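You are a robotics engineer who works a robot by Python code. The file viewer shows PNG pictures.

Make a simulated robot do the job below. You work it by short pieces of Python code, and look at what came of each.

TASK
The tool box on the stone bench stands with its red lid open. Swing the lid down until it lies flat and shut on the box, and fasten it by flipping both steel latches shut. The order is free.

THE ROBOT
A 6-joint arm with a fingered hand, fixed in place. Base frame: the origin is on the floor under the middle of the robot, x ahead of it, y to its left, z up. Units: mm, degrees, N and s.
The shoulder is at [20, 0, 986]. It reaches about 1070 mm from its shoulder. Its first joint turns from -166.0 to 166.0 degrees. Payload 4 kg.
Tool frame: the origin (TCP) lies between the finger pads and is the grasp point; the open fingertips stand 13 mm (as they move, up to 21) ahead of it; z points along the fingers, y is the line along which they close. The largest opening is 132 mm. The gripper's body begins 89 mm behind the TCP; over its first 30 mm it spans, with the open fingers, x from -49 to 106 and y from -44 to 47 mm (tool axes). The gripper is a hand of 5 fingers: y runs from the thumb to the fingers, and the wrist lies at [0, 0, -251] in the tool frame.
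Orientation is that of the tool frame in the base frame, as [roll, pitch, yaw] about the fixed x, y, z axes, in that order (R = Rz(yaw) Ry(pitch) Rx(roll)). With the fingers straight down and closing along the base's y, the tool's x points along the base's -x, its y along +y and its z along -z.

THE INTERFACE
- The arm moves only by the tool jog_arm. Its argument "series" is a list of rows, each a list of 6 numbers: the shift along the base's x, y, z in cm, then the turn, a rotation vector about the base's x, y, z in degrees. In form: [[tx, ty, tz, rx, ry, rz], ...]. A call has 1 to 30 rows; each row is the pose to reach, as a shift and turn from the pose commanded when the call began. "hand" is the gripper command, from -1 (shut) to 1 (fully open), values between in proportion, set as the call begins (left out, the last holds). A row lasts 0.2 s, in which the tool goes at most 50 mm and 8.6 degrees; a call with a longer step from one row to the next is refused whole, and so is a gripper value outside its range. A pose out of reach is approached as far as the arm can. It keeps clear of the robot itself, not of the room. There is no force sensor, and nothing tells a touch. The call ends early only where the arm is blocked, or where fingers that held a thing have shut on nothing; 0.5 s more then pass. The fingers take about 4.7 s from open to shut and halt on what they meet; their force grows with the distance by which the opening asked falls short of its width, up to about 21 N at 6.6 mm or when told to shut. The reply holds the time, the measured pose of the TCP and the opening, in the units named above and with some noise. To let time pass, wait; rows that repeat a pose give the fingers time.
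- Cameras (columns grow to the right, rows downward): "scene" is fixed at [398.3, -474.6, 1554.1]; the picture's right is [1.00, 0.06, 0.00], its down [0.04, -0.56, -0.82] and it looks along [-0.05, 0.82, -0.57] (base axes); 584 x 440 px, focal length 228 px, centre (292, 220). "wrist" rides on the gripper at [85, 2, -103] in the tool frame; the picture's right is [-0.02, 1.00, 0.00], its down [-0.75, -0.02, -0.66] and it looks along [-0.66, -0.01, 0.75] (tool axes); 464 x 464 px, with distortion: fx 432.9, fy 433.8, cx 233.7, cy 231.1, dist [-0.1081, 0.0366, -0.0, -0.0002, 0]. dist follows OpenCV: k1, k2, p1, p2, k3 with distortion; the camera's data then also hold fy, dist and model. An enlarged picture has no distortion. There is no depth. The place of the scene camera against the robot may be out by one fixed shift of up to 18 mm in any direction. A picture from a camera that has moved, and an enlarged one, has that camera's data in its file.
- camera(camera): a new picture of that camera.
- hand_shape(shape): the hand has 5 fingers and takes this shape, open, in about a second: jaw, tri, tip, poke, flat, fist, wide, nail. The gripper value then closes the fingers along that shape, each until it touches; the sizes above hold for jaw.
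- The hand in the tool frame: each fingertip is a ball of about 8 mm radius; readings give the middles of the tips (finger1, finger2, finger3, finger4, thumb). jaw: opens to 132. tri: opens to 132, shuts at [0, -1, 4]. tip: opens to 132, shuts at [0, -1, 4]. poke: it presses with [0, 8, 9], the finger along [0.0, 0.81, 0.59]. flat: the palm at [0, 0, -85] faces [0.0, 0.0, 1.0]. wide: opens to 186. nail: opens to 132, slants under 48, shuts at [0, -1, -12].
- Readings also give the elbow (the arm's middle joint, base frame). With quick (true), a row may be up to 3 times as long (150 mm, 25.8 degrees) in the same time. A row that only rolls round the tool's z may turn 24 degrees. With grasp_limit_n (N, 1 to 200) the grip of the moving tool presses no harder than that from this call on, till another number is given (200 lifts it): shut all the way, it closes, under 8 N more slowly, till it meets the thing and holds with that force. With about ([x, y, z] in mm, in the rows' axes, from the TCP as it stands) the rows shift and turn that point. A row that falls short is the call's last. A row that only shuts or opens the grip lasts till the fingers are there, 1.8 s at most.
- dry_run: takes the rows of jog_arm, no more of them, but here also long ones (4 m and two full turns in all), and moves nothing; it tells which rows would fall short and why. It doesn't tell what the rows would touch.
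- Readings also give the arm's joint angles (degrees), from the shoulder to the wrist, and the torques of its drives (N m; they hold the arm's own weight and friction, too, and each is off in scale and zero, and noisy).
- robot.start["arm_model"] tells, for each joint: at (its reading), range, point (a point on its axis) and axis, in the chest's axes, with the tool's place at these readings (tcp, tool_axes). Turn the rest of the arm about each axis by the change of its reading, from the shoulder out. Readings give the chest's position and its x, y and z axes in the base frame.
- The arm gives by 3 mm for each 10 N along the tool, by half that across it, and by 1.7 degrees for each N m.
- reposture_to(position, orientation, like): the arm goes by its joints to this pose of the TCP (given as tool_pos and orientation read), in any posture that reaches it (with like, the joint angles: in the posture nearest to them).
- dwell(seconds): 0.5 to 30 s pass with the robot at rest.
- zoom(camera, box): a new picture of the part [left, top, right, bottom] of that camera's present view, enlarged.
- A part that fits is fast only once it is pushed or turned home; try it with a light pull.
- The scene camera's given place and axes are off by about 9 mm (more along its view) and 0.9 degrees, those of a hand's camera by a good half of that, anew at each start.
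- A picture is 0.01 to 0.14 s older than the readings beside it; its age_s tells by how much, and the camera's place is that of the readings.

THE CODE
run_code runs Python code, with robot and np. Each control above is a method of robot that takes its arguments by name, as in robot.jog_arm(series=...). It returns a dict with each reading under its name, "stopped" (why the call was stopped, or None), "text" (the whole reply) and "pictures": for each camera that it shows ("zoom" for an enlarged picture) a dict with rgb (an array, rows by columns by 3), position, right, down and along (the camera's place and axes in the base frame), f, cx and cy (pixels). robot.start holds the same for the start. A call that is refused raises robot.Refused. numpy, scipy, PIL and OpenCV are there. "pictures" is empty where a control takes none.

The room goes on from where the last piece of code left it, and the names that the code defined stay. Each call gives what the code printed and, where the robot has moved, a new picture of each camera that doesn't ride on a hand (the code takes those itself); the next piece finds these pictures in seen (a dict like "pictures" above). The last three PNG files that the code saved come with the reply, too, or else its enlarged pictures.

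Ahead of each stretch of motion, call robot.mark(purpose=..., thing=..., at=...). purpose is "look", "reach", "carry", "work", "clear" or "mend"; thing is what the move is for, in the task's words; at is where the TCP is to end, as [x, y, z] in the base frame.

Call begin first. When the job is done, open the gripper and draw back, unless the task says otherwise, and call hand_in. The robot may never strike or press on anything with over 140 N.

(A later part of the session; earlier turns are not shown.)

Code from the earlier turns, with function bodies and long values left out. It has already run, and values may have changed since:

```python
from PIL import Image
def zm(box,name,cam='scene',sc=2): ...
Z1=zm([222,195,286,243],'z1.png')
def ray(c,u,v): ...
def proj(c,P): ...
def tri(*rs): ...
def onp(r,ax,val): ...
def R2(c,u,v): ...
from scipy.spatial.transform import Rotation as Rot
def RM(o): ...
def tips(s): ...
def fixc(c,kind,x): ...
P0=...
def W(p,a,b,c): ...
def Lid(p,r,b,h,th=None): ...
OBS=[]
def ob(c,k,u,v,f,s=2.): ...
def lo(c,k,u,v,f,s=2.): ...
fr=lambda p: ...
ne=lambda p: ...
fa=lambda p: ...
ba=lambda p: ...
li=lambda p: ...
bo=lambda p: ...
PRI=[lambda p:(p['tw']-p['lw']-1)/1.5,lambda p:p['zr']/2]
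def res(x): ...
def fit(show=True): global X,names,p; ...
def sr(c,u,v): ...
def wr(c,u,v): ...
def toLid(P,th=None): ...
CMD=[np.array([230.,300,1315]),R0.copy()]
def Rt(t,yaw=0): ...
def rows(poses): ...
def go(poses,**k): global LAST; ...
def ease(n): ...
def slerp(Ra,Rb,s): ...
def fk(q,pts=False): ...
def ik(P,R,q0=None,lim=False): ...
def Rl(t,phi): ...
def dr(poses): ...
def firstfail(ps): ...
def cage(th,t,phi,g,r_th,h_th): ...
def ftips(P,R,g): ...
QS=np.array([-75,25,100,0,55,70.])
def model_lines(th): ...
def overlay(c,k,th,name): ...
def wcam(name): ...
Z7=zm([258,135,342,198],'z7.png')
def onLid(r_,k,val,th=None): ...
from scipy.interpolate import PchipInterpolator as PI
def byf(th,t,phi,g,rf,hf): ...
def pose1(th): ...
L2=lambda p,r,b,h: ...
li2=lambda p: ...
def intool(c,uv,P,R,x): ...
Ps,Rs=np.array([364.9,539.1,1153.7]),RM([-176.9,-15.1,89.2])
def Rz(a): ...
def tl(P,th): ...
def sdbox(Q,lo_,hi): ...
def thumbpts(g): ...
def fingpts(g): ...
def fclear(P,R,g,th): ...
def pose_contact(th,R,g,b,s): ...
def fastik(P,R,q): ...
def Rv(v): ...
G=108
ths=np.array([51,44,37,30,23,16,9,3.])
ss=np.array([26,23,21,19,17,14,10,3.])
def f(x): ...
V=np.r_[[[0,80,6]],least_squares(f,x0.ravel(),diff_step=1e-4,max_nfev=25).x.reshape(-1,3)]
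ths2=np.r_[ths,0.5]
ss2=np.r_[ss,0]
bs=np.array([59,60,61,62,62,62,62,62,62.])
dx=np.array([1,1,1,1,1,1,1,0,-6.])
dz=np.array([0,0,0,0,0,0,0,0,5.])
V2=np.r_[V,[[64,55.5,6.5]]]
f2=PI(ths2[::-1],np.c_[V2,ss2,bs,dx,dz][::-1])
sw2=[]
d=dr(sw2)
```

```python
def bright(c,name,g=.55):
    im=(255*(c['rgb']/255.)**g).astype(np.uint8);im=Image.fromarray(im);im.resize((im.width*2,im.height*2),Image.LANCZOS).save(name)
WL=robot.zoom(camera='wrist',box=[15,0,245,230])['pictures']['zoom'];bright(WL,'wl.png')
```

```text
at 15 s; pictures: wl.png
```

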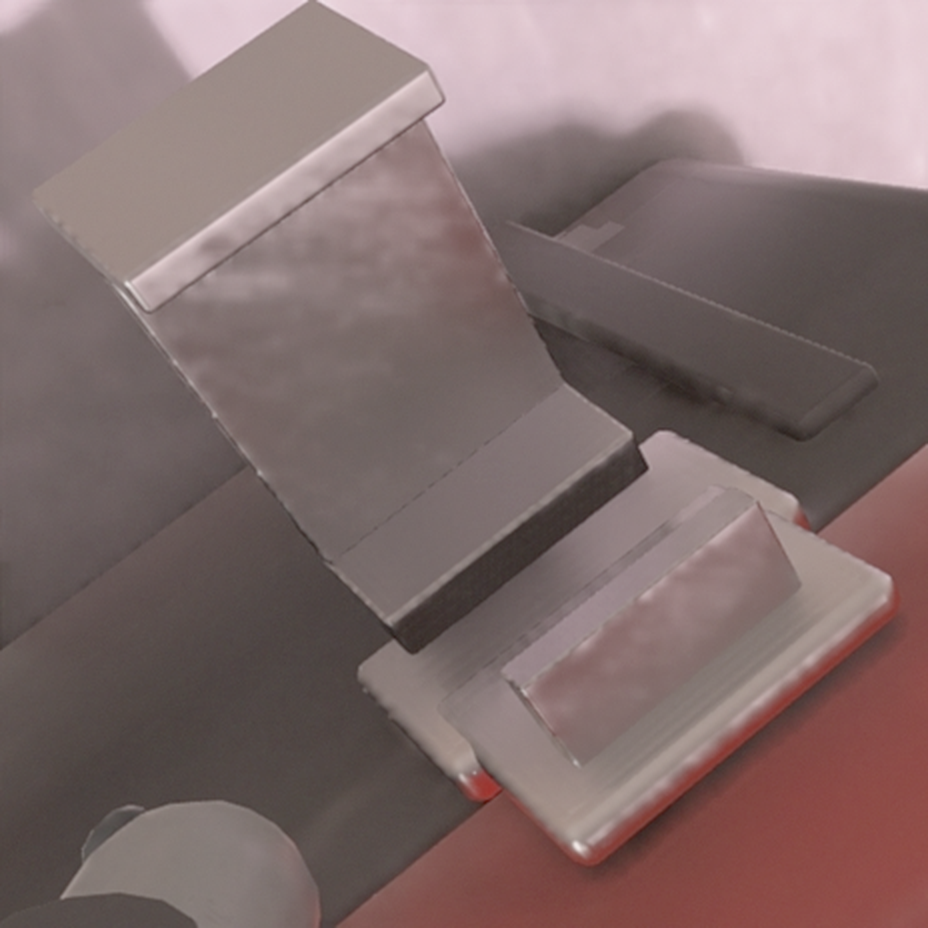

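```python
P0.update(th3=0,lo_=-262,ra=-218,rc=-29,sc=-16,sa=-214)
L3=lambda p,r,b,h:Lid(p,r,b,h,p['th3'])
def pair(uv1,uv2,f,s=3):
    ob(WL,'w',*uv1,lambda p:f(p,-1),s);ob(WL,'w',*uv2,lambda p:f(p,1),s)
pair((33,193),(313,0),lambda p,s:W(p,p['lo_'],p['bl']+s*p['tw'],p['lc']+p['t0']))
pair((128,283),(429,66),lambda p,s:W(p,p['lo_'],p['bl']+s*p['tw'],p['lc']+p['t1']))
pair((150,312),(445,100),lambda p,s:W(p,p['la'],p['bl']+s*p['tw'],p['lc']+p['t1']))
pair((331,563),(563,384),lambda p,s:W(p,p['ra'],p['bl']+s*p['tw'],p['rc']))
pair((390,626),(633,433),lambda p,s:W(p,p['ra'],p['bl']+s*p['tw'],p['sc']))
pair((412,655),(649,467),lambda p,s:W(p,p['sa'],p['bl']+s*p['tw'],p['sc']))
pair((522,690),(758,501),lambda p,s:L3(p,p['kn'],p['bl']+s*p['knw'],p['n1']))
pair((500,668),(727,484),lambda p,s:L3(p,p['kn'],p['bl']+s*p['knw'],p['n0']))
pair((580,853),(893,578),lambda p,s:L3(p,p['kr'],p['bl']+s*p['kw'],p['k1']),5)
fit()
```

```text
[  7.41   2.84  -7.87   0.44  -0.23   0.19  -3.64  -2.69 -11.28   0.47   0.19  -0.83] cost 142.4693022933193
{'xh': (286.5, 0.5), 'yc': (500.3, 0.4), 'zh': (905.3, 0.9), 'psi': (-0.1, 0.1), 'th': (104.8, 0.2), 'D': (209.6, 0.6), 'L': (200.5, 0.7), 'H': (115.4, 1.2), 'bl': (112.5, 0.3), 'kw': (19.4, 0.2), 'k0': (-12.0, 0.4), 'k1': (21.8, 0.4), 'kr': (214.5, 0.6), 'g': (2.1, 0.6), 'bh': (113.1, 0.8), 'hw': (20.0, 0.7), 'zr': (-1.6, 0.8), 'la': (-259.4, 0.6), 'lc': (-29.4, 1.5), 'lw': (15.6, 1.3), 'tw': (16.8, 0.1), 't0': (-22.7, 1.6), 't1': (11.8, 1.4), 'pa': (-214.3, 0.8), 'pc': (-0.9, 1.1), 'pw': (22.5, 0.9), 'kn': (226.1, 0.6), 'knw': (13.9, 0.1), 'n0': (9.5, 0.4), 'n1': (14.5, 0.4), 'th2': (50.9, 0.2), 'th3': (-0.2, 0.3), 'lo_': (-263.4, 0.6), 'ra': (-220.8, 0.7), 'rc': (-40.7, 1.5), 'sc': (-21.4, 1.3), 'sa': (-216.3, 0.7)}
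[ 0.1  0.6  0.2  0.1  0.5  0.6  1.1 -1.2  0.9  2.5  0.9  2.3 -2.3 -0.9 -1.  -1.1 -0.2  0.2 -0.1 -0.4 -0.7  1.  -0.2  0.7 -0.5 -0.3 -0.3 -0.3 -0.5  0.8 -0.4  0.6  0.1
  0.1 -0.2  0.1  1.3 -0.1  1.5 -0.2  1.3 -0.2  1.4 -0.5 -0.5 -0.1  0.2  0.2 -1.2 -1.2 -0.9 -1.3  2.1  3.4 -0.6 -0.4 -0.4 -1.   1.9  3.2 -0.6 -0.2 -0.   0.1  0.1  0.
  0.6  0.1  0.6  0.2  0.5  0.3  0.1  0.7 -0.   0.  -0.  -0.5 -0.9 -0.7  0.1 -0.5 -1.6 -0.3  1.2 -0.3 -1.3 -0.1  0.3 -1.1 -1.  -0.2  0.4 -1.9  0.7 -0.3  0.9  0.   0.6
 -1.1  0.9 -1.1 -0.   0.7 -0.1  0.4 -0.6  0.7  0.5 -0.8  0.8 -0.4 -0.2 -0.6 -0.8  0.1 -0.1  0.2  0.1  0.9 -0.   0.2  1.   0.7 -0.1  0.9 -0.3  1.2 -0.6  0.5  1.2  4.8
 -2.6  7.2 -2.5 -3.8 -0.1 -4.1  0.5 -0.2  2.7 -1.3 -0.5  0.8 -1.4  2.1 -0.1 -1.5  0.3 -0.4  0.7 -0.8  1.4 -0.6 -0.  -0.5 -0.2 -0.2 -0.1  0.4  1.2  0.5 -1.1 -1.4 -0.2
  1.1  0.7  0.3  0.3 -0.4  0.6  0.   0.   0.6  0.3  1.   0.6 -1.3 -1.5  1.   0.4  0.6 -0.1 -0.5 -0.2  0.2 -0.1  0.1 -0.2  0.7 -0.5 -0.1  0.5 -0.3 -0.4  0.3  0.2  0.2
 -0.8]
at 15 s; pictures: none, as the robot has not moved
```

```python
OBS=OBS[:-18]
OBS=[o for o in OBS if not(o[0] is Z1 and tuple(o[2]*2) in[(78,781),(296,333)])]
for k in('lo_','ra','rc','sc','sa','t0'):P0.pop(k)
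prs={'A':((33,193),(313,0)),'B':((128,283),(429,66)),'Rt':((331,563),(563,384)),'S':((390,626),(633,433)),'U':((412,655),(649,467))}
for k,(u1,u2) in prs.items():
    P0[k+'a']=-240;P0[k+'c']=-30
    pair(u1,u2,lambda p,s,k=k:W(p,p[k+'a'],p['bl']+s*p['tw'],p[k+'c']))
pair((150,312),(445,100),lambda p,s:W(p,p['la'],p['bl']+s*p['tw'],p['lc']+p['t1']))
pair((522,690),(758,501),lambda p,s:L3(p,p['kn'],p['bl']+s*p['knw'],p['n1']))
pair((500,668),(727,484),lambda p,s:L3(p,p['kn'],p['bl']+s*p['knw'],p['n0']))
pair((580,853),(893,578),lambda p,s:L3(p,p['kr'],p['bl']+s*p['kw'],p['k1']),5)
ob(Z1,'s',64,708,lambda p:W(p,p['Ba'],-p['bl']-p['tw'],p['Bc']),4)
ob(Z1,'s',65,779,lambda p:W(p,p['Aa'],-p['bl']-p['tw'],p['Ac']),4)
ob(Z1,'s',287,264,lambda p:W(p,p['Ba'],p['bl']-p['tw'],p['Bc']),4)
ob(Z1,'s',286,331,lambda p:W(p,p['Aa'],p['bl']-p['tw'],p['Ac']),4)
PRI[0]=lambda p:(p['tw']-p['lw'])/.2
fit(False)
for k in prs: print(k,W(p,p[k+'a'],p['bl'],p[k+'c']).round(1),W(p,p[k+'a'],-p['bl'],p[k+'c']).round(1))
print('hook tip inner',W(p,p['la'],p['bl'],p['lc']+p['t1']),'inner corner',W(p,p['la'],p['bl'],p['lc']),'nose',L3(p,p['kn'],p['bl'],p['n1']),'wall',W(p,-p['D'],p['bl'],0))
```

```text
[  6.27   0.87  -7.1    0.33  -0.19   0.3   -2.96  -1.58 -11.3    0.74   0.07  -0.56] cost 48.236190694703716
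{'xh': (286.0, 0.5), 'yc': (500.3, 0.4), 'zh': (905.3, 0.8), 'psi': (-0.2, 0.1), 'th': (105.0, 0.2), 'D': (209.4, 0.6), 'L': (199.5, 0.7), 'H': (116.3, 1.2), 'bl': (112.1, 0.3), 'kw': (19.3, 0.2), 'k0': (-12.1, 0.4), 'k1': (21.7, 0.4), 'kr': (214.4, 0.6), 'g': (2.1, 0.6), 'bh': (112.2, 0.8), 'hw': (20.0, 0.7), 'zr': (-2.2, 0.8), 'la': (-258.6, 0.6), 'lc': (-28.7, 1.3), 'lw': (16.7, 0.2), 'tw': (16.7, 0.1), 't1': (9.6, 1.2), 'pa': (-214.0, 0.8), 'pc': (-1.1, 1.1), 'pw': (22.5, 0.9), 'kn': (226.0, 0.6), 'knw': (13.8, 0.1), 'n0': (9.5, 0.4), 'n1': (14.5, 0.4), 'th2': (51.2, 0.2), 'th3': (0.1, 0.3), 'Aa': (-266.2, 0.6), 'Ac': (-42.5, 1.2), 'Ba': (-261.8, 0.6), 'Bc': (-18.0, 1.1), 'Rta': (-223.0, 0.8), 'Rtc': (-35.4, 1.7), 'Sa': (-220.5, 0.8), 'Sc': (-20.6, 1.6), 'Ua': (-215.6, 0.8), 'Uc': (-21.9, 1.6)}
A [ 20.1 613.3 862.9] [ 19.4 389.1 862.9]
B [ 24.5 613.3 887.3] [ 23.7 389.  887.3]
Rt [ 63.3 613.1 870. ] [ 62.6 388.9 870. ]
S [ 65.9 613.1 884.8] [ 65.1 388.9 884.8]
U [ 70.8 613.1 883.5] [ 70.  388.9 883.5]
hook tip inner [ 27.80404902 613.2550379  886.19947955] inner corner [ 27.80404902 613.2550379  876.64207859] nose [ 60.36216319 613.14307896 920.202255  ] wall [ 76.95876231 613.08600754 905.32993289]
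at 15 s; pictures: none, as the robot has not moved
```

```python
from scipy.interpolate import CubicSpline
def intool_s(c,uv,P,R,x):
    o,d=sr(c,*uv);o=R.T@(o-P);d=R.T@d;return (o+d*(x-o[0])/d[0]).round(1)
print([intool_s(Z7,uv,Ps,Rs,x) for uv,x in[((696,570),-35),((731,535),-44),((743,448),-44),((660,320),-40),((563,333),-75),((570,243),-75)]])
def Ro(lean,tilt,yaw): return Rot.from_euler('x',lean,degrees=True).as_matrix()@Rot.from_euler('y',-tilt,degrees=True).as_matrix()@Rz(yaw)@Rt(90)
def Roinv(R): e=Rot.from_matrix(R@Rt(90).T).as_euler('XYZ',degrees=True);return e*[1,-1,1]
print(Roinv(CMD[1]))
def handballs(g):
    B=[(q,10.5) for q in thumbpts(g)[::2]]
    a=np.radians(30+(79-g)*.33);b=np.radians(3+(79-g)*.3)
    for x in(35,12,-12,-35):
        t=np.array([x,g/2+8,5]);d=t+20*np.array([0,np.sin(a),-np.cos(a)]);pp=d+30*np.array([0,np.sin(b),-np.cos(b)]);m=np.array([x,30,-85])
        B+=[(q,8) for q in np.linspace(t,d,4)]+[(q,9) for q in np.linspace(d,pp,5)[1:]]+[(q,10) for q in np.linspace(pp,m,5)[1:]]
    B+=[(np.array([x,y,-112]),26) for x in(-25,25) for y in(-20,20)]+[(np.array([-75,y,-101]),0) for y in(-8,8)]+[(np.array([98,2,-118]),24)]
    return np.array([b[0] for b in B]),np.array([b[1] for b in B])
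def clear(P,R,g,open_=(1,-1)):
    Q,rad=handballs(g);Q=tl(P+Q@R.T,0);D=p['D']
    o={'box':sdbox(Q,[0,-200,-116],[D,200,55.5]),'handle':sdbox(Q,[93,-81,0],[116,81,75]),'ridge':sdbox(Q,[D,-36,2],[D+7,36,10])}
    for s in(1,-1):
        b=s*p['bl'];o['keep%d'%s]=sdbox(Q,[D,b-14,9],[226,b+14,15])
        o['lev%d'%s]=sdbox(Q,[D,b-17,-43],[266,b+17,-18]) if s in open_ else sdbox(Q,[D,b-17,-28],[246,b+17,22])
    o={k:(v-rad).min() for k,v in o.items()};k=min(o,key=o.get);return k,round(o[k],1),round(o['box'],1)
G2=26;F4=np.array([-35,G2/2+8,5])
def byf4(tip,o): R=Ro(*o);return np.array(tip,float)-R@F4,R
def spline(keys,ts,n):
    K=np.array([np.r_[P,Roinv(R)] for P,R in keys]);cs=CubicSpline(ts,K,bc_type='clamped')
    return [(k[:3],Ro(*k[3:])) for k in cs(np.arange(1,n+1)/n)]
keys=[(CMD[0],CMD[1]),(np.array([25,620,972.]),Ro(14,2,76)),(np.array([-3,636,935.]),Ro(-10,-1,80)),byf4([33,652,852],(-22,0,80))]
mv=spline(keys,[0,.36,.64,1],18)
for i,(P,R) in enumerate(mv):
    print(P.round(),fastik(P,R,QS).round(1),clear(P,R,max(G2,108-5.6*(i+2.5))),clear(P,R,max(G2,108-5.6*(i))))
print(dr(mv))
```

```text
[array([-35. ,  48.4,   6.3]), array([-44. ,  58.2, -15.9]), array([-44. ,  58.9, -50. ]), array([-40. ,  29.5, -92.2]), array([ -75. ,    0.8, -109.1]), array([ -75. ,    1.3, -139.6])]
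[34.15017998  8.3345977  68.5844487 ]
[ 82. 609. 951.] [-88.1  21.3 116.3   7.1   8.7  18.4] ('box', 4.4, 4.4) ('box', 6.9, 6.9)
[ 75. 610. 955.] [-88.5  21.3 114.6   6.8  12.2  17.6] ('box', 6.9, 6.9) ('box', 10.6, 10.6)
[ 65. 612. 960.] [-89.   21.5 111.9   6.2  17.6  16.4] ('box', 8.5, 8.5) ('box', 11.9, 11.9)
[ 54. 613. 965.] [-89.6  22.1 108.3   5.5  24.2  15.1] ('box', 9.9, 9.9) ('box', 12.9, 12.9)
[ 42. 616. 969.] [-90.2  23.4 103.9   4.6  31.6  13.9] ('box', 10.2, 10.2) ('box', 12.7, 12.7)
[ 30. 619. 972.] [-90.7  25.2  99.1   3.6  39.4  13.1] ('box', 8.9, 8.9) ('box', 10.7, 10.7)
[ 20. 622. 971.] [-91.   27.6  93.9   2.5  47.1  12.5] ('box', 10.9, 10.9) ('box', 10.7, 10.7)
[ 12. 625. 968.] [-91.2  30.6  88.6   1.2  54.6  12.4] ('box', 16.0, 16.0) ('box', 14.8, 14.8)
[  6. 629. 962.] [-91.2  33.9  83.3  -0.2  61.5  12.7] ('box', 21.6, 21.6) ('box', 20.4, 20.4)
[  1. 632. 953.] [-91.2  37.4  78.3  -1.8  67.8  13.5] ('box', 24.5, 24.5) ('box', 23.8, 23.8)
[ -2. 635. 942.] [-91.1  40.9  73.7  -3.6  73.2  14.7] ('box', 27.2, 27.2) ('box', 26.4, 26.4)
[ -4. 637. 928.] [-91.   44.3  69.8  -5.5  77.6  16.2] ('keep1', 28.7, 28.8) ('box', 28.2, 28.2)
[ -5. 639. 913.] [-90.9  47.3  66.7  -7.1  80.9  17.6] ('lev1', 19.2, 29.9) ('lev1', 23.9, 29.5)
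[ -6. 640. 898.] [-90.8  50.   64.3  -8.2  83.3  18.7] ('lev1', 13.8, 30.7) ('lev1', 18.0, 30.4)
[ -6. 640. 884.] [-90.9  52.1  62.5  -8.5  84.8  19.1] ('lev1', 13.9, 20.9) ('lev1', 15.6, 20.9)
[ -6. 640. 873.] [-91.   53.8  61.4  -8.   85.8  18.8] ('box', 10.5, 10.5) ('box', 10.5, 10.5)
[ -5. 640. 865.] [-91.2  54.7  60.7  -7.1  86.2  18.1] ('box', 7.0, 7.0) ('box', 7.0, 7.0)
[ -5. 640. 862.] [-91.2  55.1  60.6  -6.6  86.3  17.7] ('box', 7.0, 7.0) ('box', 7.0, 7.0)
would fall short: row 5, 6, 7, 8, 9, 10, 11, 12, 13, 14, 15, 16, 17, 18 (row 5: the arm would meet the robot's body; short by 8.0 mm and 3.0 degrees; another posture of the arm reaches the last pose)
at 15 s; pictures: scene
```

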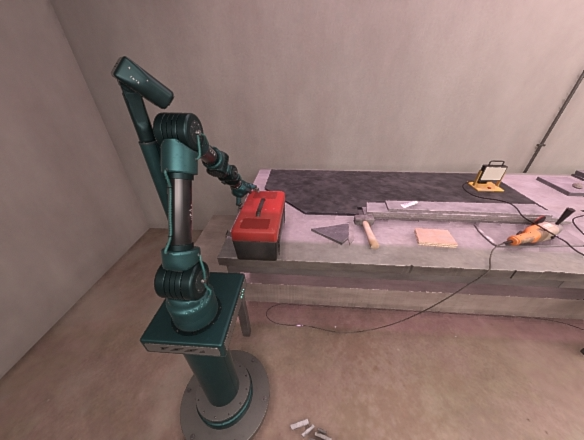

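```python
G2=16;F4=np.array([-35,G2/2+8,5])
def handballs(g):
    B=[(q,10.5) for q in thumbpts(g)[::2]]
    a=np.radians(25+(79-g)*.3);b=np.radians(2+(79-g)*.3)
    for x in(35,12,-12,-35):
        t=np.array([x,g/2+8,5]);d=t+23*np.array([0,np.sin(a),-np.cos(a)]);pp=d+33*np.array([0,np.sin(b),-np.cos(b)]);m=np.array([x,30,-90])
        B+=[(q,8) for q in np.linspace(t,d,6)]+[(q,9) for q in np.linspace(d,pp,5)[1:]]+[(q,10) for q in np.linspace(pp,m,5)[1:]]
    B+=[(np.array([x,y,-112]),26) for x in(-25,25) for y in(-20,20)]+[(np.array([-75,y,-105]),0) for y in(-8,8)]+[(np.array([98,2,-118]),24)]
    return np.array([b[0] for b in B]),np.array([b[1] for b in B])
keys=[(CMD[0],CMD[1]),(np.array([28,620,975.]),Ro(15,-1.5,76)),(np.array([0,636,932.]),Ro(-5,-1.5,80)),byf4([33,642,849],(-14,-0.5,80))]
mv=spline(keys,[0,.36,.66,1],18)
for i,(P,R) in enumerate(mv):
    print(P.round(),fastik(P,R,QS).round(1),clear(P,R,max(G2,108-5.6*(i+2.5))),clear(P,R,max(G2,108-5.6*(i-1))))
d=dr(mv);print(d)
ok=min(clear(P,R,max(G2,108-5.6*(i+k)))[1] for i,(P,R) in enumerate(mv) for k in(0,2.5))>3
if 'fall short' not in d and ok:
    robot.mark(purpose='reach',thing='far steel latch',at=mv[-1][0].round().tolist())
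    go(mv,hand=G2/66-1)
    T4=tips(LAST);print(T4)
    W4=robot.camera(camera='wrist')['pictures']['wrist'];bright(W4,'w4.png',.7);overlay(W4,'w',0,'w4o.png')
    Z11=zm([200,175,285,250],'z11.png')
```

```text
[ 82. 609. 952.] [-87.9  21.2 116.3   6.8   8.7  18.3] ('box', 4.3, 4.3) ('box', 7.8, 7.8)
[ 76. 610. 956.] [-87.8  21.2 114.5   5.6  12.5  17.2] ('box', 6.8, 6.8) ('box', 12.0, 12.0)
[ 66. 611. 961.] [-87.8  21.3 111.7   4.   18.   15.9] ('box', 8.4, 8.4) ('box', 13.1, 13.1)
[ 55. 613. 967.] [-87.7  21.9 108.1   2.1  24.6  14.8] ('box', 9.8, 9.8) ('box', 13.9, 13.9)
[ 44. 616. 971.] [-87.8  23.1 103.9   0.1  31.7  14.1] ('box', 10.4, 10.4) ('box', 13.8, 13.8)
[ 33. 618. 975.] [-88.   24.7  99.4  -1.8  38.8  13.9] ('box', 9.3, 9.3) ('box', 12.0, 12.0)
[ 23. 622. 975.] [-88.3  26.9  94.9  -3.3  45.5  14.1] ('box', 9.8, 9.8) ('box', 10.3, 10.3)
[ 16. 625. 972.] [-88.7  29.3  90.5  -4.3  51.5  14.4] ('box', 13.5, 13.5) ('box', 12.2, 12.2)
[ 10. 629. 965.] [-89.3  32.   86.5  -4.8  56.8  14.7] ('box', 18.4, 18.4) ('box', 16.7, 16.7)
[  5. 632. 956.] [-89.8  34.7  82.8  -4.8  61.4  14.7] ('box', 21.7, 21.7) ('box', 20.4, 20.4)
[  2. 634. 944.] [-90.3  37.5  79.6  -4.4  65.2  14.6] ('box', 23.3, 23.3) ('box', 22.1, 22.1)
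[ -0. 636. 930.] [-90.7  40.1  77.1  -4.   68.1  14.4] ('box', 25.2, 25.2) ('box', 24.3, 24.3)
[ -2. 637. 914.] [-91.   42.5  75.3  -3.5  70.1  14.2] ('lev1', 20.1, 26.4) ('box', 25.9, 25.9)
[ -3. 637. 897.] [-91.3  44.7  74.   -3.2  71.3  14.1] ('lev1', 9.7, 27.9) ('lev1', 19.1, 27.3)
[ -4. 636. 882.] [-91.4  46.5  73.3  -2.9  72.   14. ] ('lev1', 6.1, 24.3) ('lev1', 15.4, 24.3)
[ -4. 635. 869.] [-91.5  47.9  72.8  -2.8  72.3  14. ] ('lev1', 5.1, 11.7) ('lev1', 11.7, 11.7)
[ -4. 634. 860.] [-91.5  48.8  72.6  -2.7  72.4  14. ] ('box', 5.3, 5.3) ('box', 5.3, 5.3)
[ -4. 634. 857.] [-91.5  49.1  72.6  -2.7  72.3  14.1] ('box', 5.1, 5.1) ('box', 5.1, 5.1)
every row is in reach
time_s: 18.7
tool_pos: [-3.7, 634.7, 857.6]
orientation: [-166.2, 1.8, 170.2]
finger_gap: 16.2
shape: jaw
fingertips: [[35.7, 15.3, 4.8], [12.2, 16.4, 5.0], [-12.0, 14.9, 5.2], [-35.2, 14.8, 5.3], [0.4, -18.4, 3.5]]
joint angles: [-91.4, 49.1, 0.0, 72.4, -3.2, 72.4, 14.2]
joint torques: [-0.63, -31.37, 0.27, -6.78, -0.2, 0.2, 0.03]
elbow: [12.4, 369.3, 1252.9]
joints allow a turn about the tool's z of: [160.0, -180.0]
chest position: [-0.9, 0.8, 985.8]
chest axes: [[1.0, 0.0, 0.0], [0.0, 1.0, 0.0], [0.0, 0.0, 1.0]]
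stopped None err [0.5 0.8 1.1] [0.1  0.11 0.03]
[[-36.27030765 654.24233335 848.17173044]
 [-12.93680959 651.24759178 848.45349493]
 [ 10.63716702 645.6489733  849.37712791]
 [ 33.4690274  641.58246815 850.03263359]
 [ -7.30816681 616.34253238 858.57699281]]
z11.png {'f': 1339.0, 'cx': 582.4, 'cy': 264.0} (440, 584, 3)
at 19 s; pictures: scene, w4.png, w4o.png, z11.png
```

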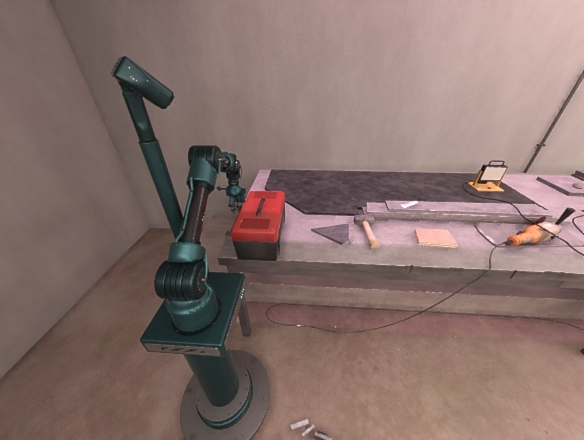

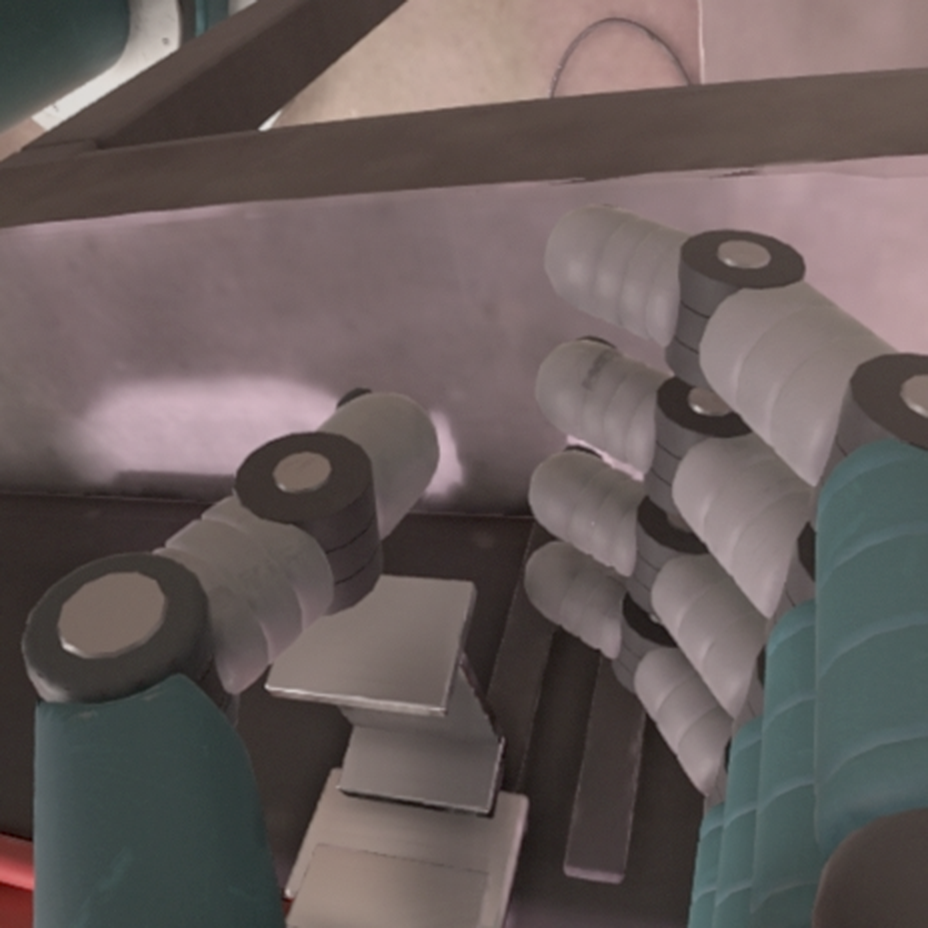

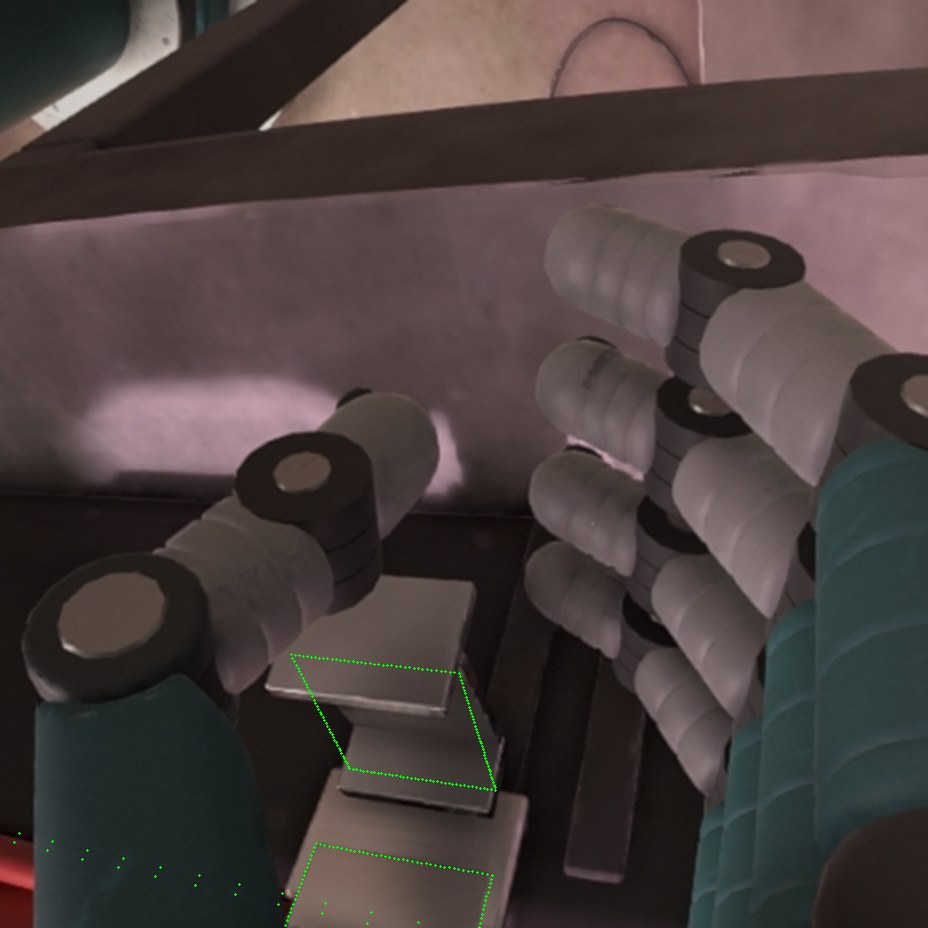

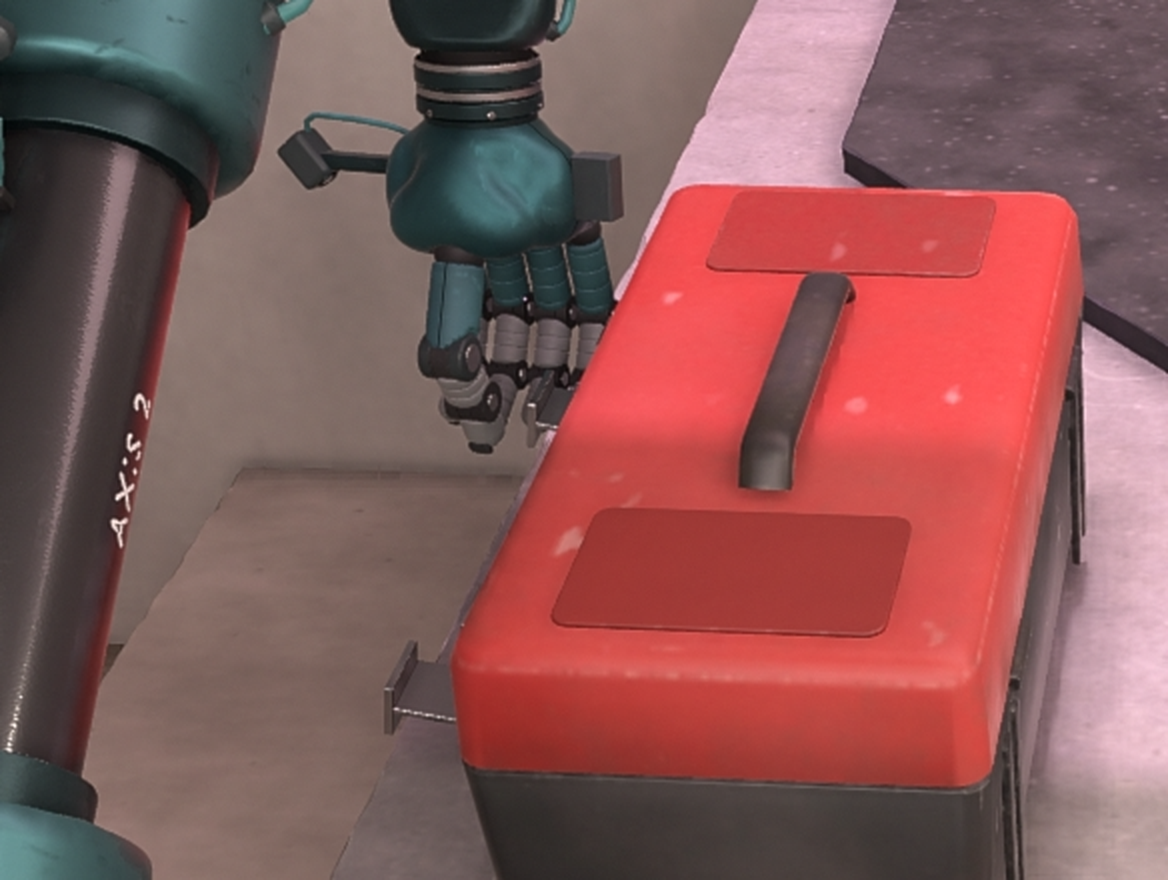

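```python
c=fixc(W4,'w',X)
print(proj(c,[W(p,p[k+'a'],p['bl']+s*p['tw'],p[k+'c']) for k,s in[('A',1),('B',1),('B',-1),('S',1),('Rt',1)]])*2,'seen (475,583) (445,708) (265,686) (490,808) (503,738)',proj(c,T4[3])*2)
P4,R4=np.array(LAST['tool_pos']),RM(LAST['orientation'])
print(intool(W4,(595,256),P4,R4,35),intool(W4,(743,254),P4,R4,45),intool(W4,(935,395),P4,R4,46))
def latchtip(be,y,al=30,over=0,px=68.4):
    b=np.radians(be);off=np.hypot(8*np.sin(b),9.5*np.cos(b))
    q=np.array([px,882])+al*np.array([-np.cos(b),np.sin(b)])-(16+off-over)*np.array([np.sin(b),np.cos(b)])
    return np.array([q[0]-1.8,y,q[1]-6.5])
o=(-14,-0.5,80)
tp=[[33,639,849],[33.3,632,849],[33.4,625,849.5],[33.4,621,852]]+[latchtip(b,620,over=1.5*(b>80)) for b in(13,21,30,39,48,57,66,74,81,86,89,90)]
fl=[byf4(t,o) for t in tp];print(np.round(tp,1))
d=dr(fl);print(d)
if 'fall short' not in d:
    robot.mark(purpose='work',thing='far steel latch',at=fl[-1][0].round().tolist())
    go(fl)
    T5=tips(LAST);print(T5)
    W5=robot.camera(camera='wrist')['pictures']['wrist'];bright(W5,'w5.png',.7);overlay(W5,'w',0,'w5o.png')
    Z12=zm([200,175,285,250],'z12.png')
```

```text
[[470.48090142 585.57964394]
 [439.61101264 713.91718019]
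 [262.83504922 691.6128219 ]
 [484.41858885 819.06785209]
 [498.73582121 747.87131498]] seen (475,583) (445,708) (265,686) (490,808) (503,738) [[553.71106655 585.07979898]]
[35.  17.3  7.4] [ 45.   33.  -11.6] [ 46.   44.3 -42.8]
[[ 33.  639.  849. ]
 [ 33.3 632.  849. ]
 [ 33.4 625.  849.5]
 [ 33.4 621.  852. ]
 [ 31.6 620.  857.5]
 [ 29.5 620.  862.6]
 [ 28.  620.  868.7]
 [ 27.6 620.  875. ]
 [ 28.2 620.  881.3]
 [ 29.7 620.  887.3]
 [ 32.2 620.  893. ]
 [ 35.1 620.  897.7]
 [ 39.6 620.  901.6]
 [ 42.1 620.  903.9]
 [ 43.6 620.  905.1]
 [ 44.1 620.  905.5]]
every row is in reach
time_s: 22.2
tool_pos: [7.3, 612.8, 914.1]
orientation: [-166.3, 1.8, 170.1]
finger_gap: 16.2
shape: jaw
fingertips: [[35.7, 15.3, 4.8], [12.2, 16.4, 5.0], [-12.0, 14.9, 5.2], [-34.4, 16.5, 5.0], [0.4, -18.4, 3.5]]
joint angles: [-90.5, 43.0, 0.0, 75.2, -3.0, 75.6, 13.3]
joint torques: [-0.67, -28.84, 0.58, -7.38, -0.09, 0.34, 0.02]
elbow: [18.1, 336.5, 1290.3]
joints allow a turn about the tool's z of: [160.0, -180.0]
chest position: [-0.9, 0.8, 985.8]
chest axes: [[1.0, 0.0, 0.0], [0.0, 1.0, 0.0], [0.0, 0.0, 1.0]]
stopped None err [0.4 0.9 1.1] [ 0.2   0.1  -0.07]
[[-25.23440093 632.41354766 904.69566565]
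 [ -1.9060836  629.37887919 904.97921114]
 [ 21.65811824 623.73883175 905.90021949]
 [ 43.99479571 621.46651681 906.41928038]
 [  3.66051684 594.44700732 915.04436324]]
z12.png {'f': 1339.0, 'cx': 582.4, 'cy': 264.0} (440, 584, 3)
at 22 s; pictures: scene, w5.png, w5o.png, z12.png
```

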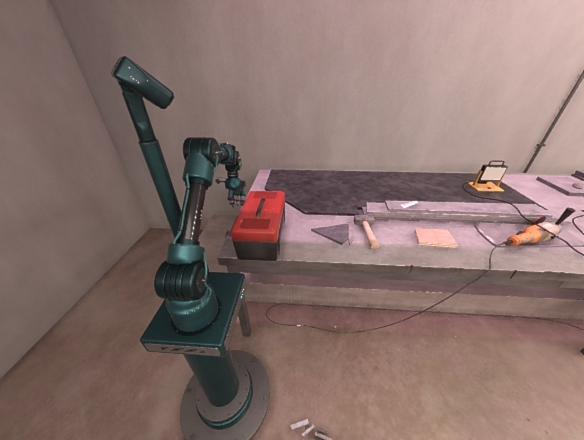

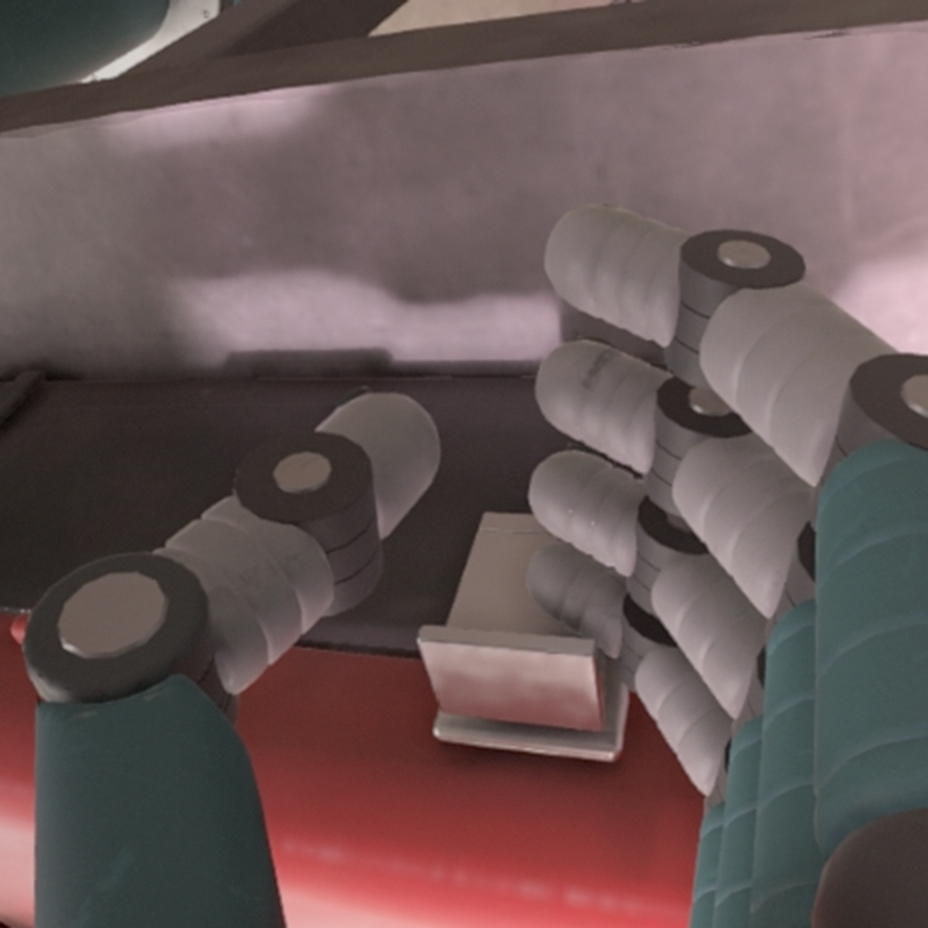

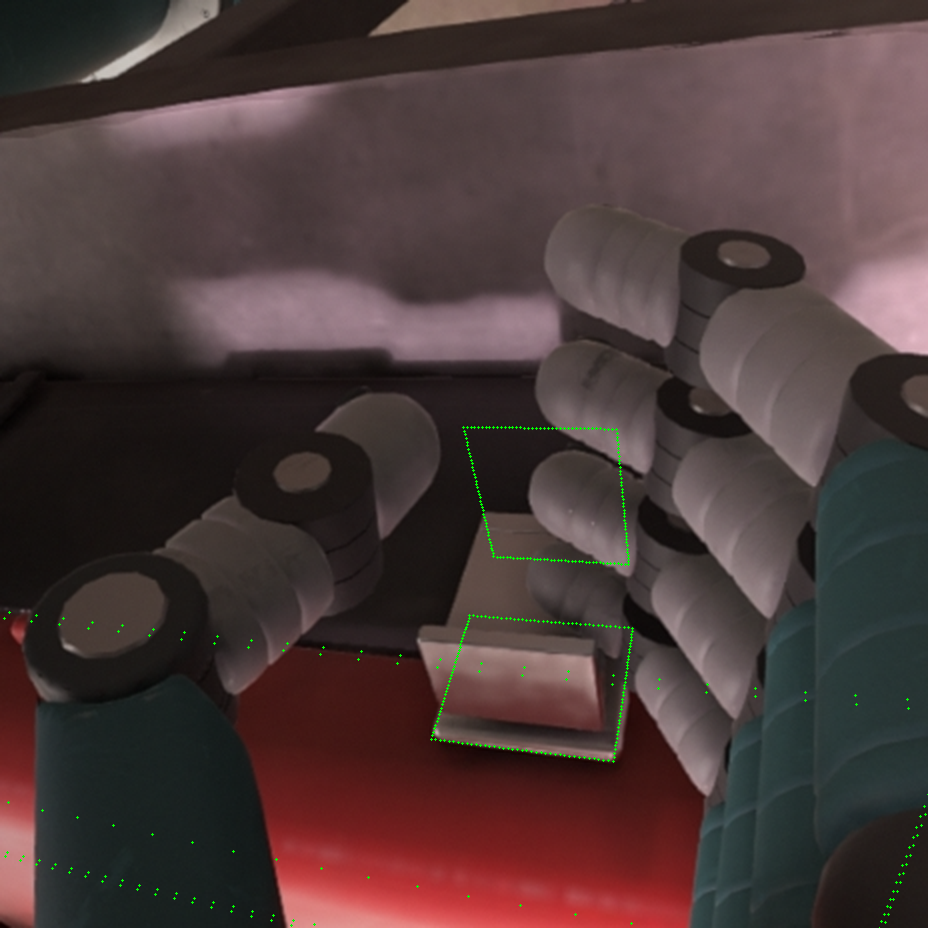

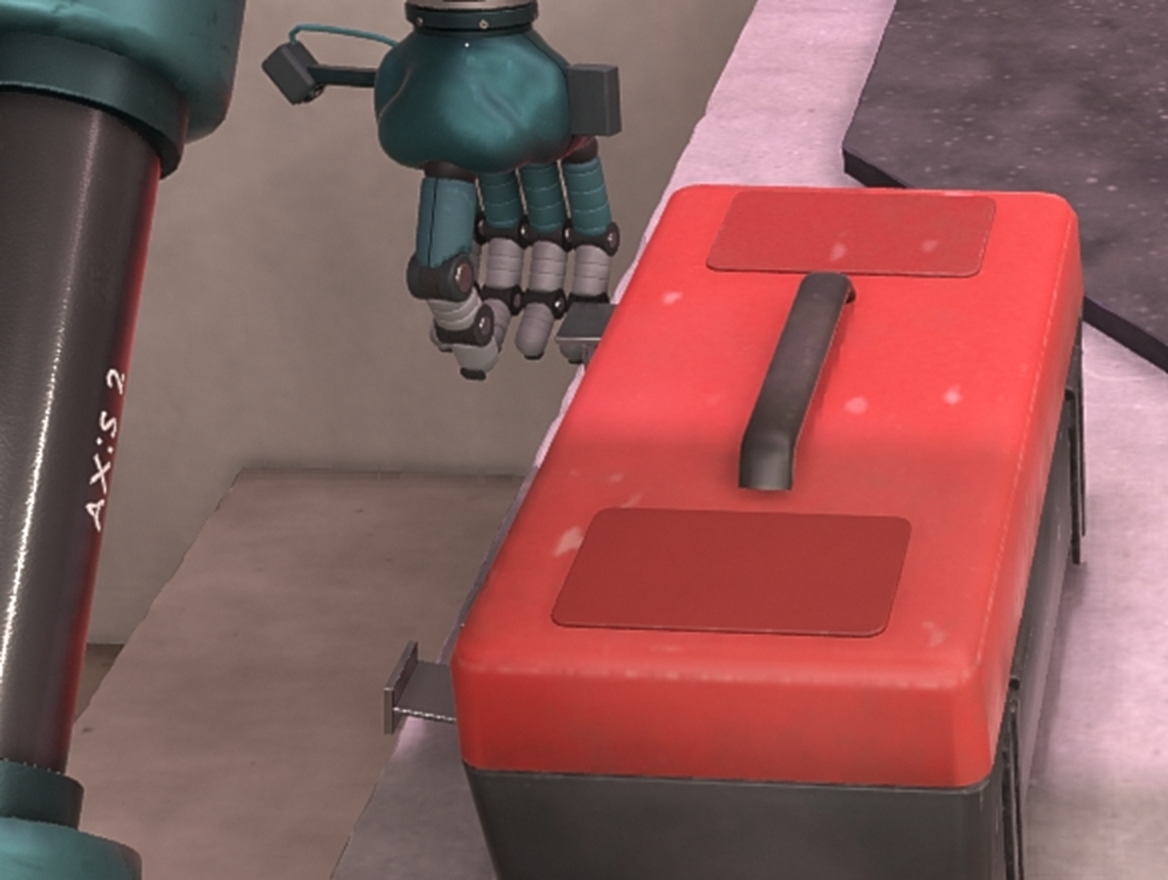

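```python
WM=robot.zoom(camera='wrist',box=[190,240,340,390])['pictures']['zoom'];bright(WM,'wm.png',.7)
Z13=zm([228,194,256,215],'z13.png')
```

```text
z13.png {'f': 3651.9, 'cx': 1092.0, 'cy': 468.0} (440, 584, 3)
at 22 s; pictures: wm.png, z13.png
```

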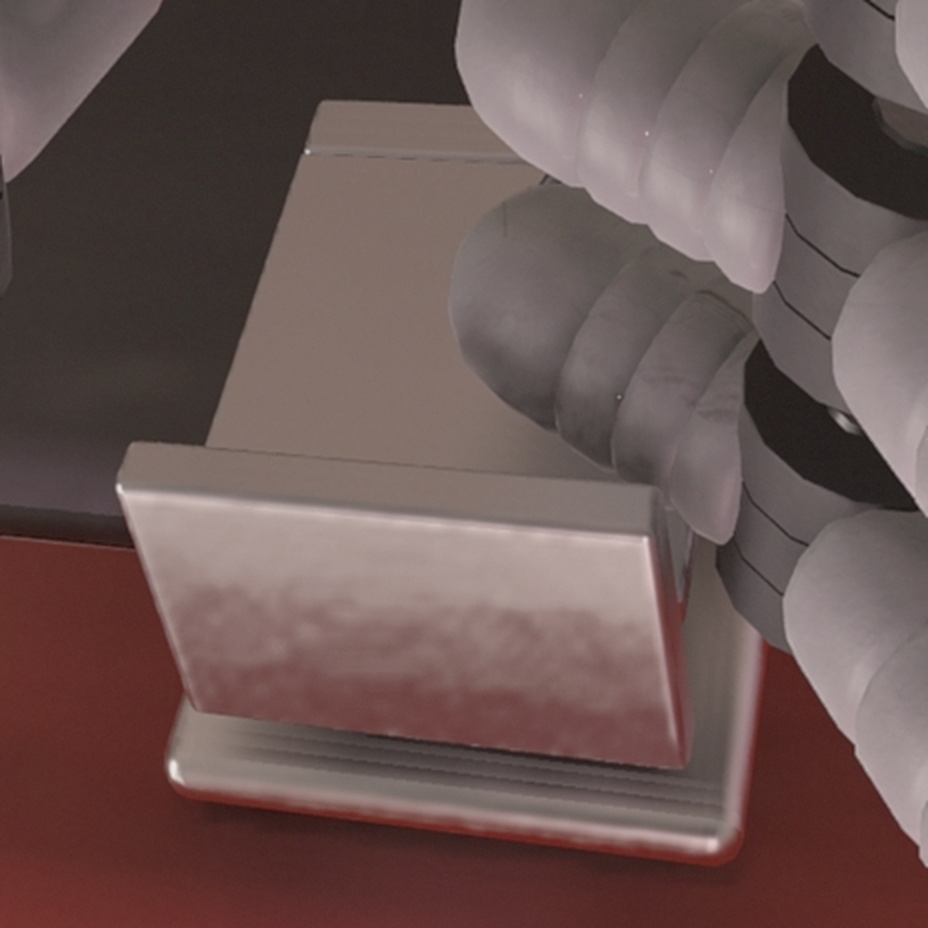

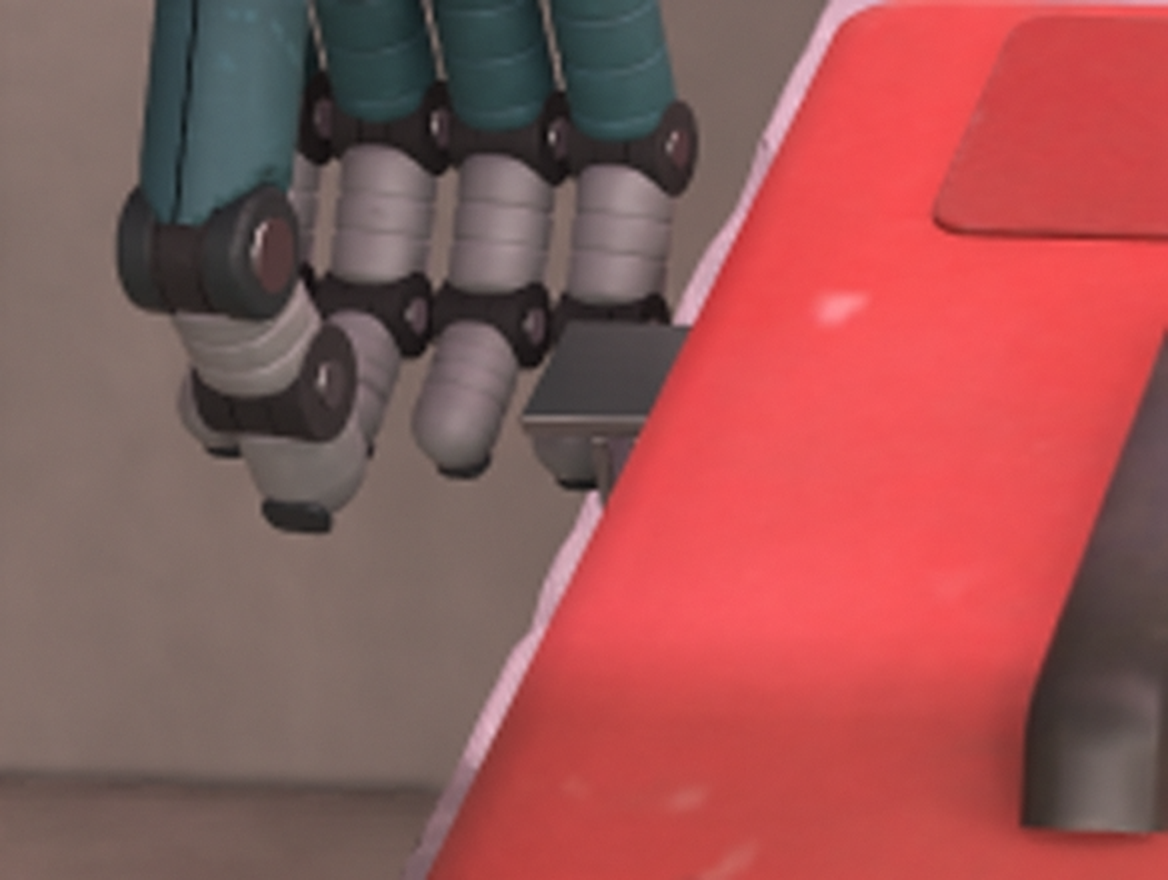

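```python
yl=W(p,-240,p['bl'],0)[1]
def ang(a,b): return round(float(np.degrees(np.arctan2(b[2]-a[2],b[0]-a[0]))),1)
a=onp(wr(WM,116,489),1,yl-16.7);b=onp(wr(WM,194,712),1,yl-16.7);print(a,b,ang(a,b))
a=onp(wr(WM,652,540),1,yl+16.7);b=onp(wr(WM,686,768),1,yl+16.7);print(a,b,ang(a,b))
a=onp(wr(WM,320,101),1,yl-16.7);b=onp(wr(WM,206,445),1,yl-16.7);print(a,b,ang(a,b))
a=onp(sr(Z13,524,417),1,yl-16.7);b=onp(sr(Z13,645,420),1,yl-16.7);print(a,b,ang(a,b))
a=onp(sr(Z13,567,321),1,yl+16.7);b=onp(sr(Z13,690,326),1,yl+16.7);print(a,b,ang(a,b))
print('lid panel edge',ang(onp(sr(Z13,960,232),1,605),onp(sr(Z13,1160,238),1,605)))
o2=(-30,-1.5,80)
keys=[(CMD[0],CMD[1]),byf4([22,606,903],(-14,-2,80)),byf4([26,520,880],(-22,-2,80)),byf4([33,440,853],(-28,-1.5,80)),byf4([33,418,851],o2)]
mv=spline(keys,[0,.22,.52,.78,1],14)
for i,(P,R) in enumerate(mv): print((P+R@F4).round(),fastik(P,R,QS).round(1),clear(P,R,G2,(-1,)))
def latchtip2(be,y,al=29.5,over=0,px=67.7):
    b=np.radians(be);off=np.hypot(8*np.sin(b),8.6*np.cos(b))
    q=np.array([px,882])+al*np.array([-np.cos(b),np.sin(b)])-(16+off-over)*np.array([np.sin(b),np.cos(b)])
    return np.array([q[0]-1.8,y,q[1]-4])
tp=[[33,414,851],[32.8,407,851.5],[32.7,400,852.5],[32.6,396,855]]+[latchtip2(b,395,over=2*(b>80)) for b in(13,21,30,39,48,57,66,74,81,86,89,90)]
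fl=[byf4(t,o2) for t in tp]
for P,R in fl: print((P+R@F4).round(),fastik(P,R,QS).round(1),clear(P,R,G2,(-1,))[2])
print(dr(mv+fl))
```

```text
[ 42.3 596.5 923.6] [ 66.7 596.5 923.7] 0.2
[ 44.3 629.9 922.4] [ 68.6 629.9 922.4] 0.0
[ 54.1 596.5 876.5] [ 53.9 596.5 910.8] 90.3
[ 43.  596.5 924.4] [ 64.3 596.5 924.5] 0.3
[ 42.2 629.9 924.7] [ 64.3 629.9 924.4] -0.8
lid panel edge -0.2
[ 40. 619. 905.] [-90.8  42.8  75.8  -3.6  75.3  14.2] ('lev1', -8.8, 22.1)
[ 31. 615. 905.] [-91.   42.3  76.9  -5.8  74.5  16.6] ('lev1', -1.2, 30.3)
[ 23. 607. 903.] [-91.3  41.5  78.6  -7.9  73.6  18.8] ('lev1', 4.8, 38.3)
[ 18. 593. 900.] [-91.4  40.7  81.1  -9.   73.1  20. ] ('lev1', 7.8, 42.1)
[ 18. 574. 895.] [-91.3  39.8  84.1  -9.2  72.8  20.1] ('lev1', 7.0, 41.9)
[ 21. 552. 890.] [-91.2  38.8  87.6  -8.7  72.5  19.5] ('lev1', 3.9, 38.4)
[ 25. 527. 882.] [-91.1  37.9  91.4  -7.8  71.9  18.5] ('lev1', 16.9, 29.6)
[ 28. 502. 874.] [-91.   37.   95.5  -6.8  70.9  17.4] ('box', 19.9, 19.9)
[ 31. 478. 865.] [-91.   36.2  99.5  -6.   69.5  16.6] ('box', 10.3, 10.3)
[ 32. 456. 858.] [-91.   35.6 102.9  -5.4  68.2  16. ] ('box', 3.4, 3.4)
[ 33. 439. 853.] [-91.1  35.1 105.6  -5.1  67.3  15.6] ('box', 2.6, 2.6)
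[ 33. 427. 851.] [-91.1  34.8 107.3  -5.   67.   15.6] ('box', 2.4, 2.4)
[ 33. 420. 851.] [-91.1  34.5 108.1  -5.1  67.1  15.7] ('box', 2.5, 2.5)
[ 33. 418. 851.] [-91.1  34.4 108.3  -5.2  67.2  15.7] ('box', 2.6, 2.6)
[ 33. 414. 851.] [-91.1  34.1 109.1  -5.1  66.8  15.7] 2.5
[ 33. 407. 852.] [-91.2  33.4 110.4  -5.   66.1  15.6] 2.7
[ 33. 400. 852.] [-91.2  32.7 111.6  -5.   65.6  15.6] 2.8
[ 33. 396. 855.] [-91.2  32.2 112.3  -5.   65.5  15.6] 2.9
[ 32. 395. 861.] [-91.3  31.5 112.2  -5.2  66.1  15.9] 4.2
[ 30. 395. 866.] [-91.5  31.1 112.   -5.5  66.8  16.4] 8.9
[ 28. 395. 872.] [-91.6  30.6 111.8  -5.9  67.5  16.8] 14.5
[ 28. 395. 878.] [-91.6  30.  111.5  -6.1  68.3  17. ] 20.2
[ 28. 395. 884.] [-91.5  29.5 111.3  -6.2  69.1  17.1] 25.7
[ 30. 395. 890.] [-91.3  28.9 111.   -6.2  69.9  17. ] 31.1
[ 32. 395. 895.] [-91.1  28.4 110.8  -6.1  70.7  16.7] 28.7
[ 35. 395. 900.] [-90.8  28.  110.6  -5.8  71.3  16.3] 26.0
[ 40. 395. 904.] [-90.4  27.7 110.4  -5.3  71.9  15.4] 21.1
[ 42. 395. 906.] [-90.2  27.5 110.3  -5.   72.2  14.9] 18.7
[ 43. 395. 907.] [-90.   27.4 110.2  -4.8  72.3  14.7] 17.2
[ 44. 395. 908.] [-90.   27.3 110.2  -4.8  72.4  14.6] 16.7
every row is in reach
at 22 s; pictures: scene
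```

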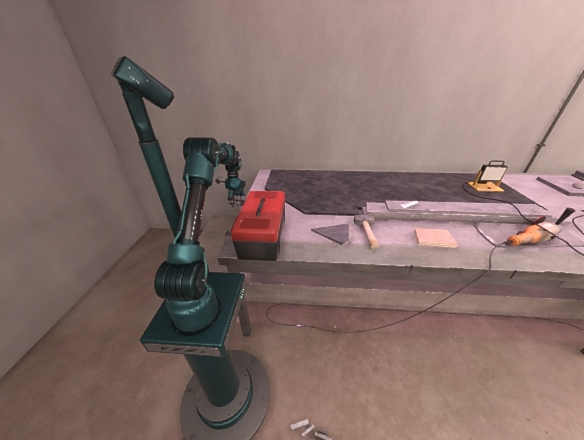

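```python
o2=(-29,-0.7,80)
keys=[(CMD[0],CMD[1]),byf4([22,612,904],(-14,-2,80)),byf4([19,525,882],(-21,-2,80)),byf4([30,442,854],(-27,-1,80)),byf4([32.5,418,851],o2)]
mv=spline(keys,[0,.22,.52,.78,1],14)
print([clear(P,R,G2,(-1,)) for P,R in mv])
tp=[[32.5,414,851],[32.5,407,851.5],[32.5,400,852.5],[32.5,396,855]]+[latchtip2(b,395,over=2*(b>80)) for b in(13,21,30,39,48,57,66,74,81,86,89,90)]
fl=[byf4(t,o2) for t in tp]
d=dr(mv+fl);print(d)
if 'fall short' not in d:
    robot.mark(purpose='reach',thing='near steel latch',at=mv[-1][0].round().tolist())
    go(mv)
    T6=tips(LAST);print(T6)
    W6=robot.camera(camera='wrist')['pictures']['wrist'];bright(W6,'w6.png',.7)
    c=fixc(W6,'w',X)
    print(proj(c,[W(p,p[k+'a'],-p['bl']+s*p['tw'],p[k+'c']) for k,s in[('A',1),('B',1),('B',-1),('S',1),('Rt',1)]])*2)
    Z14=zm([195,185,295,265],'z14.png')
```

```text
[('lev1', -9.0, 21.9), ('lev1', -1.1, 29.9), ('lev1', 6.1, 38.2), ('lev1', 9.3, 43.4), ('lev1', 10.3, 45.2), ('lev1', 8.8, 42.5), ('lev1', 16.4, 34.6), ('box', 25.4, 25.4), ('box', 16.1, 16.1), ('box', 9.0, 9.0), ('box', 6.4, 6.4), ('box', 5.2, 5.2), ('box', 4.7, 4.7), ('box', 4.6, 4.6)]
would fall short: row 26, 27, 28, 29, 30 (row 26: the arm would meet the robot's body; short by 7.0 mm and 0.0 degrees; another posture of the arm reaches the last pose)
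at 22 s; pictures: scene
```

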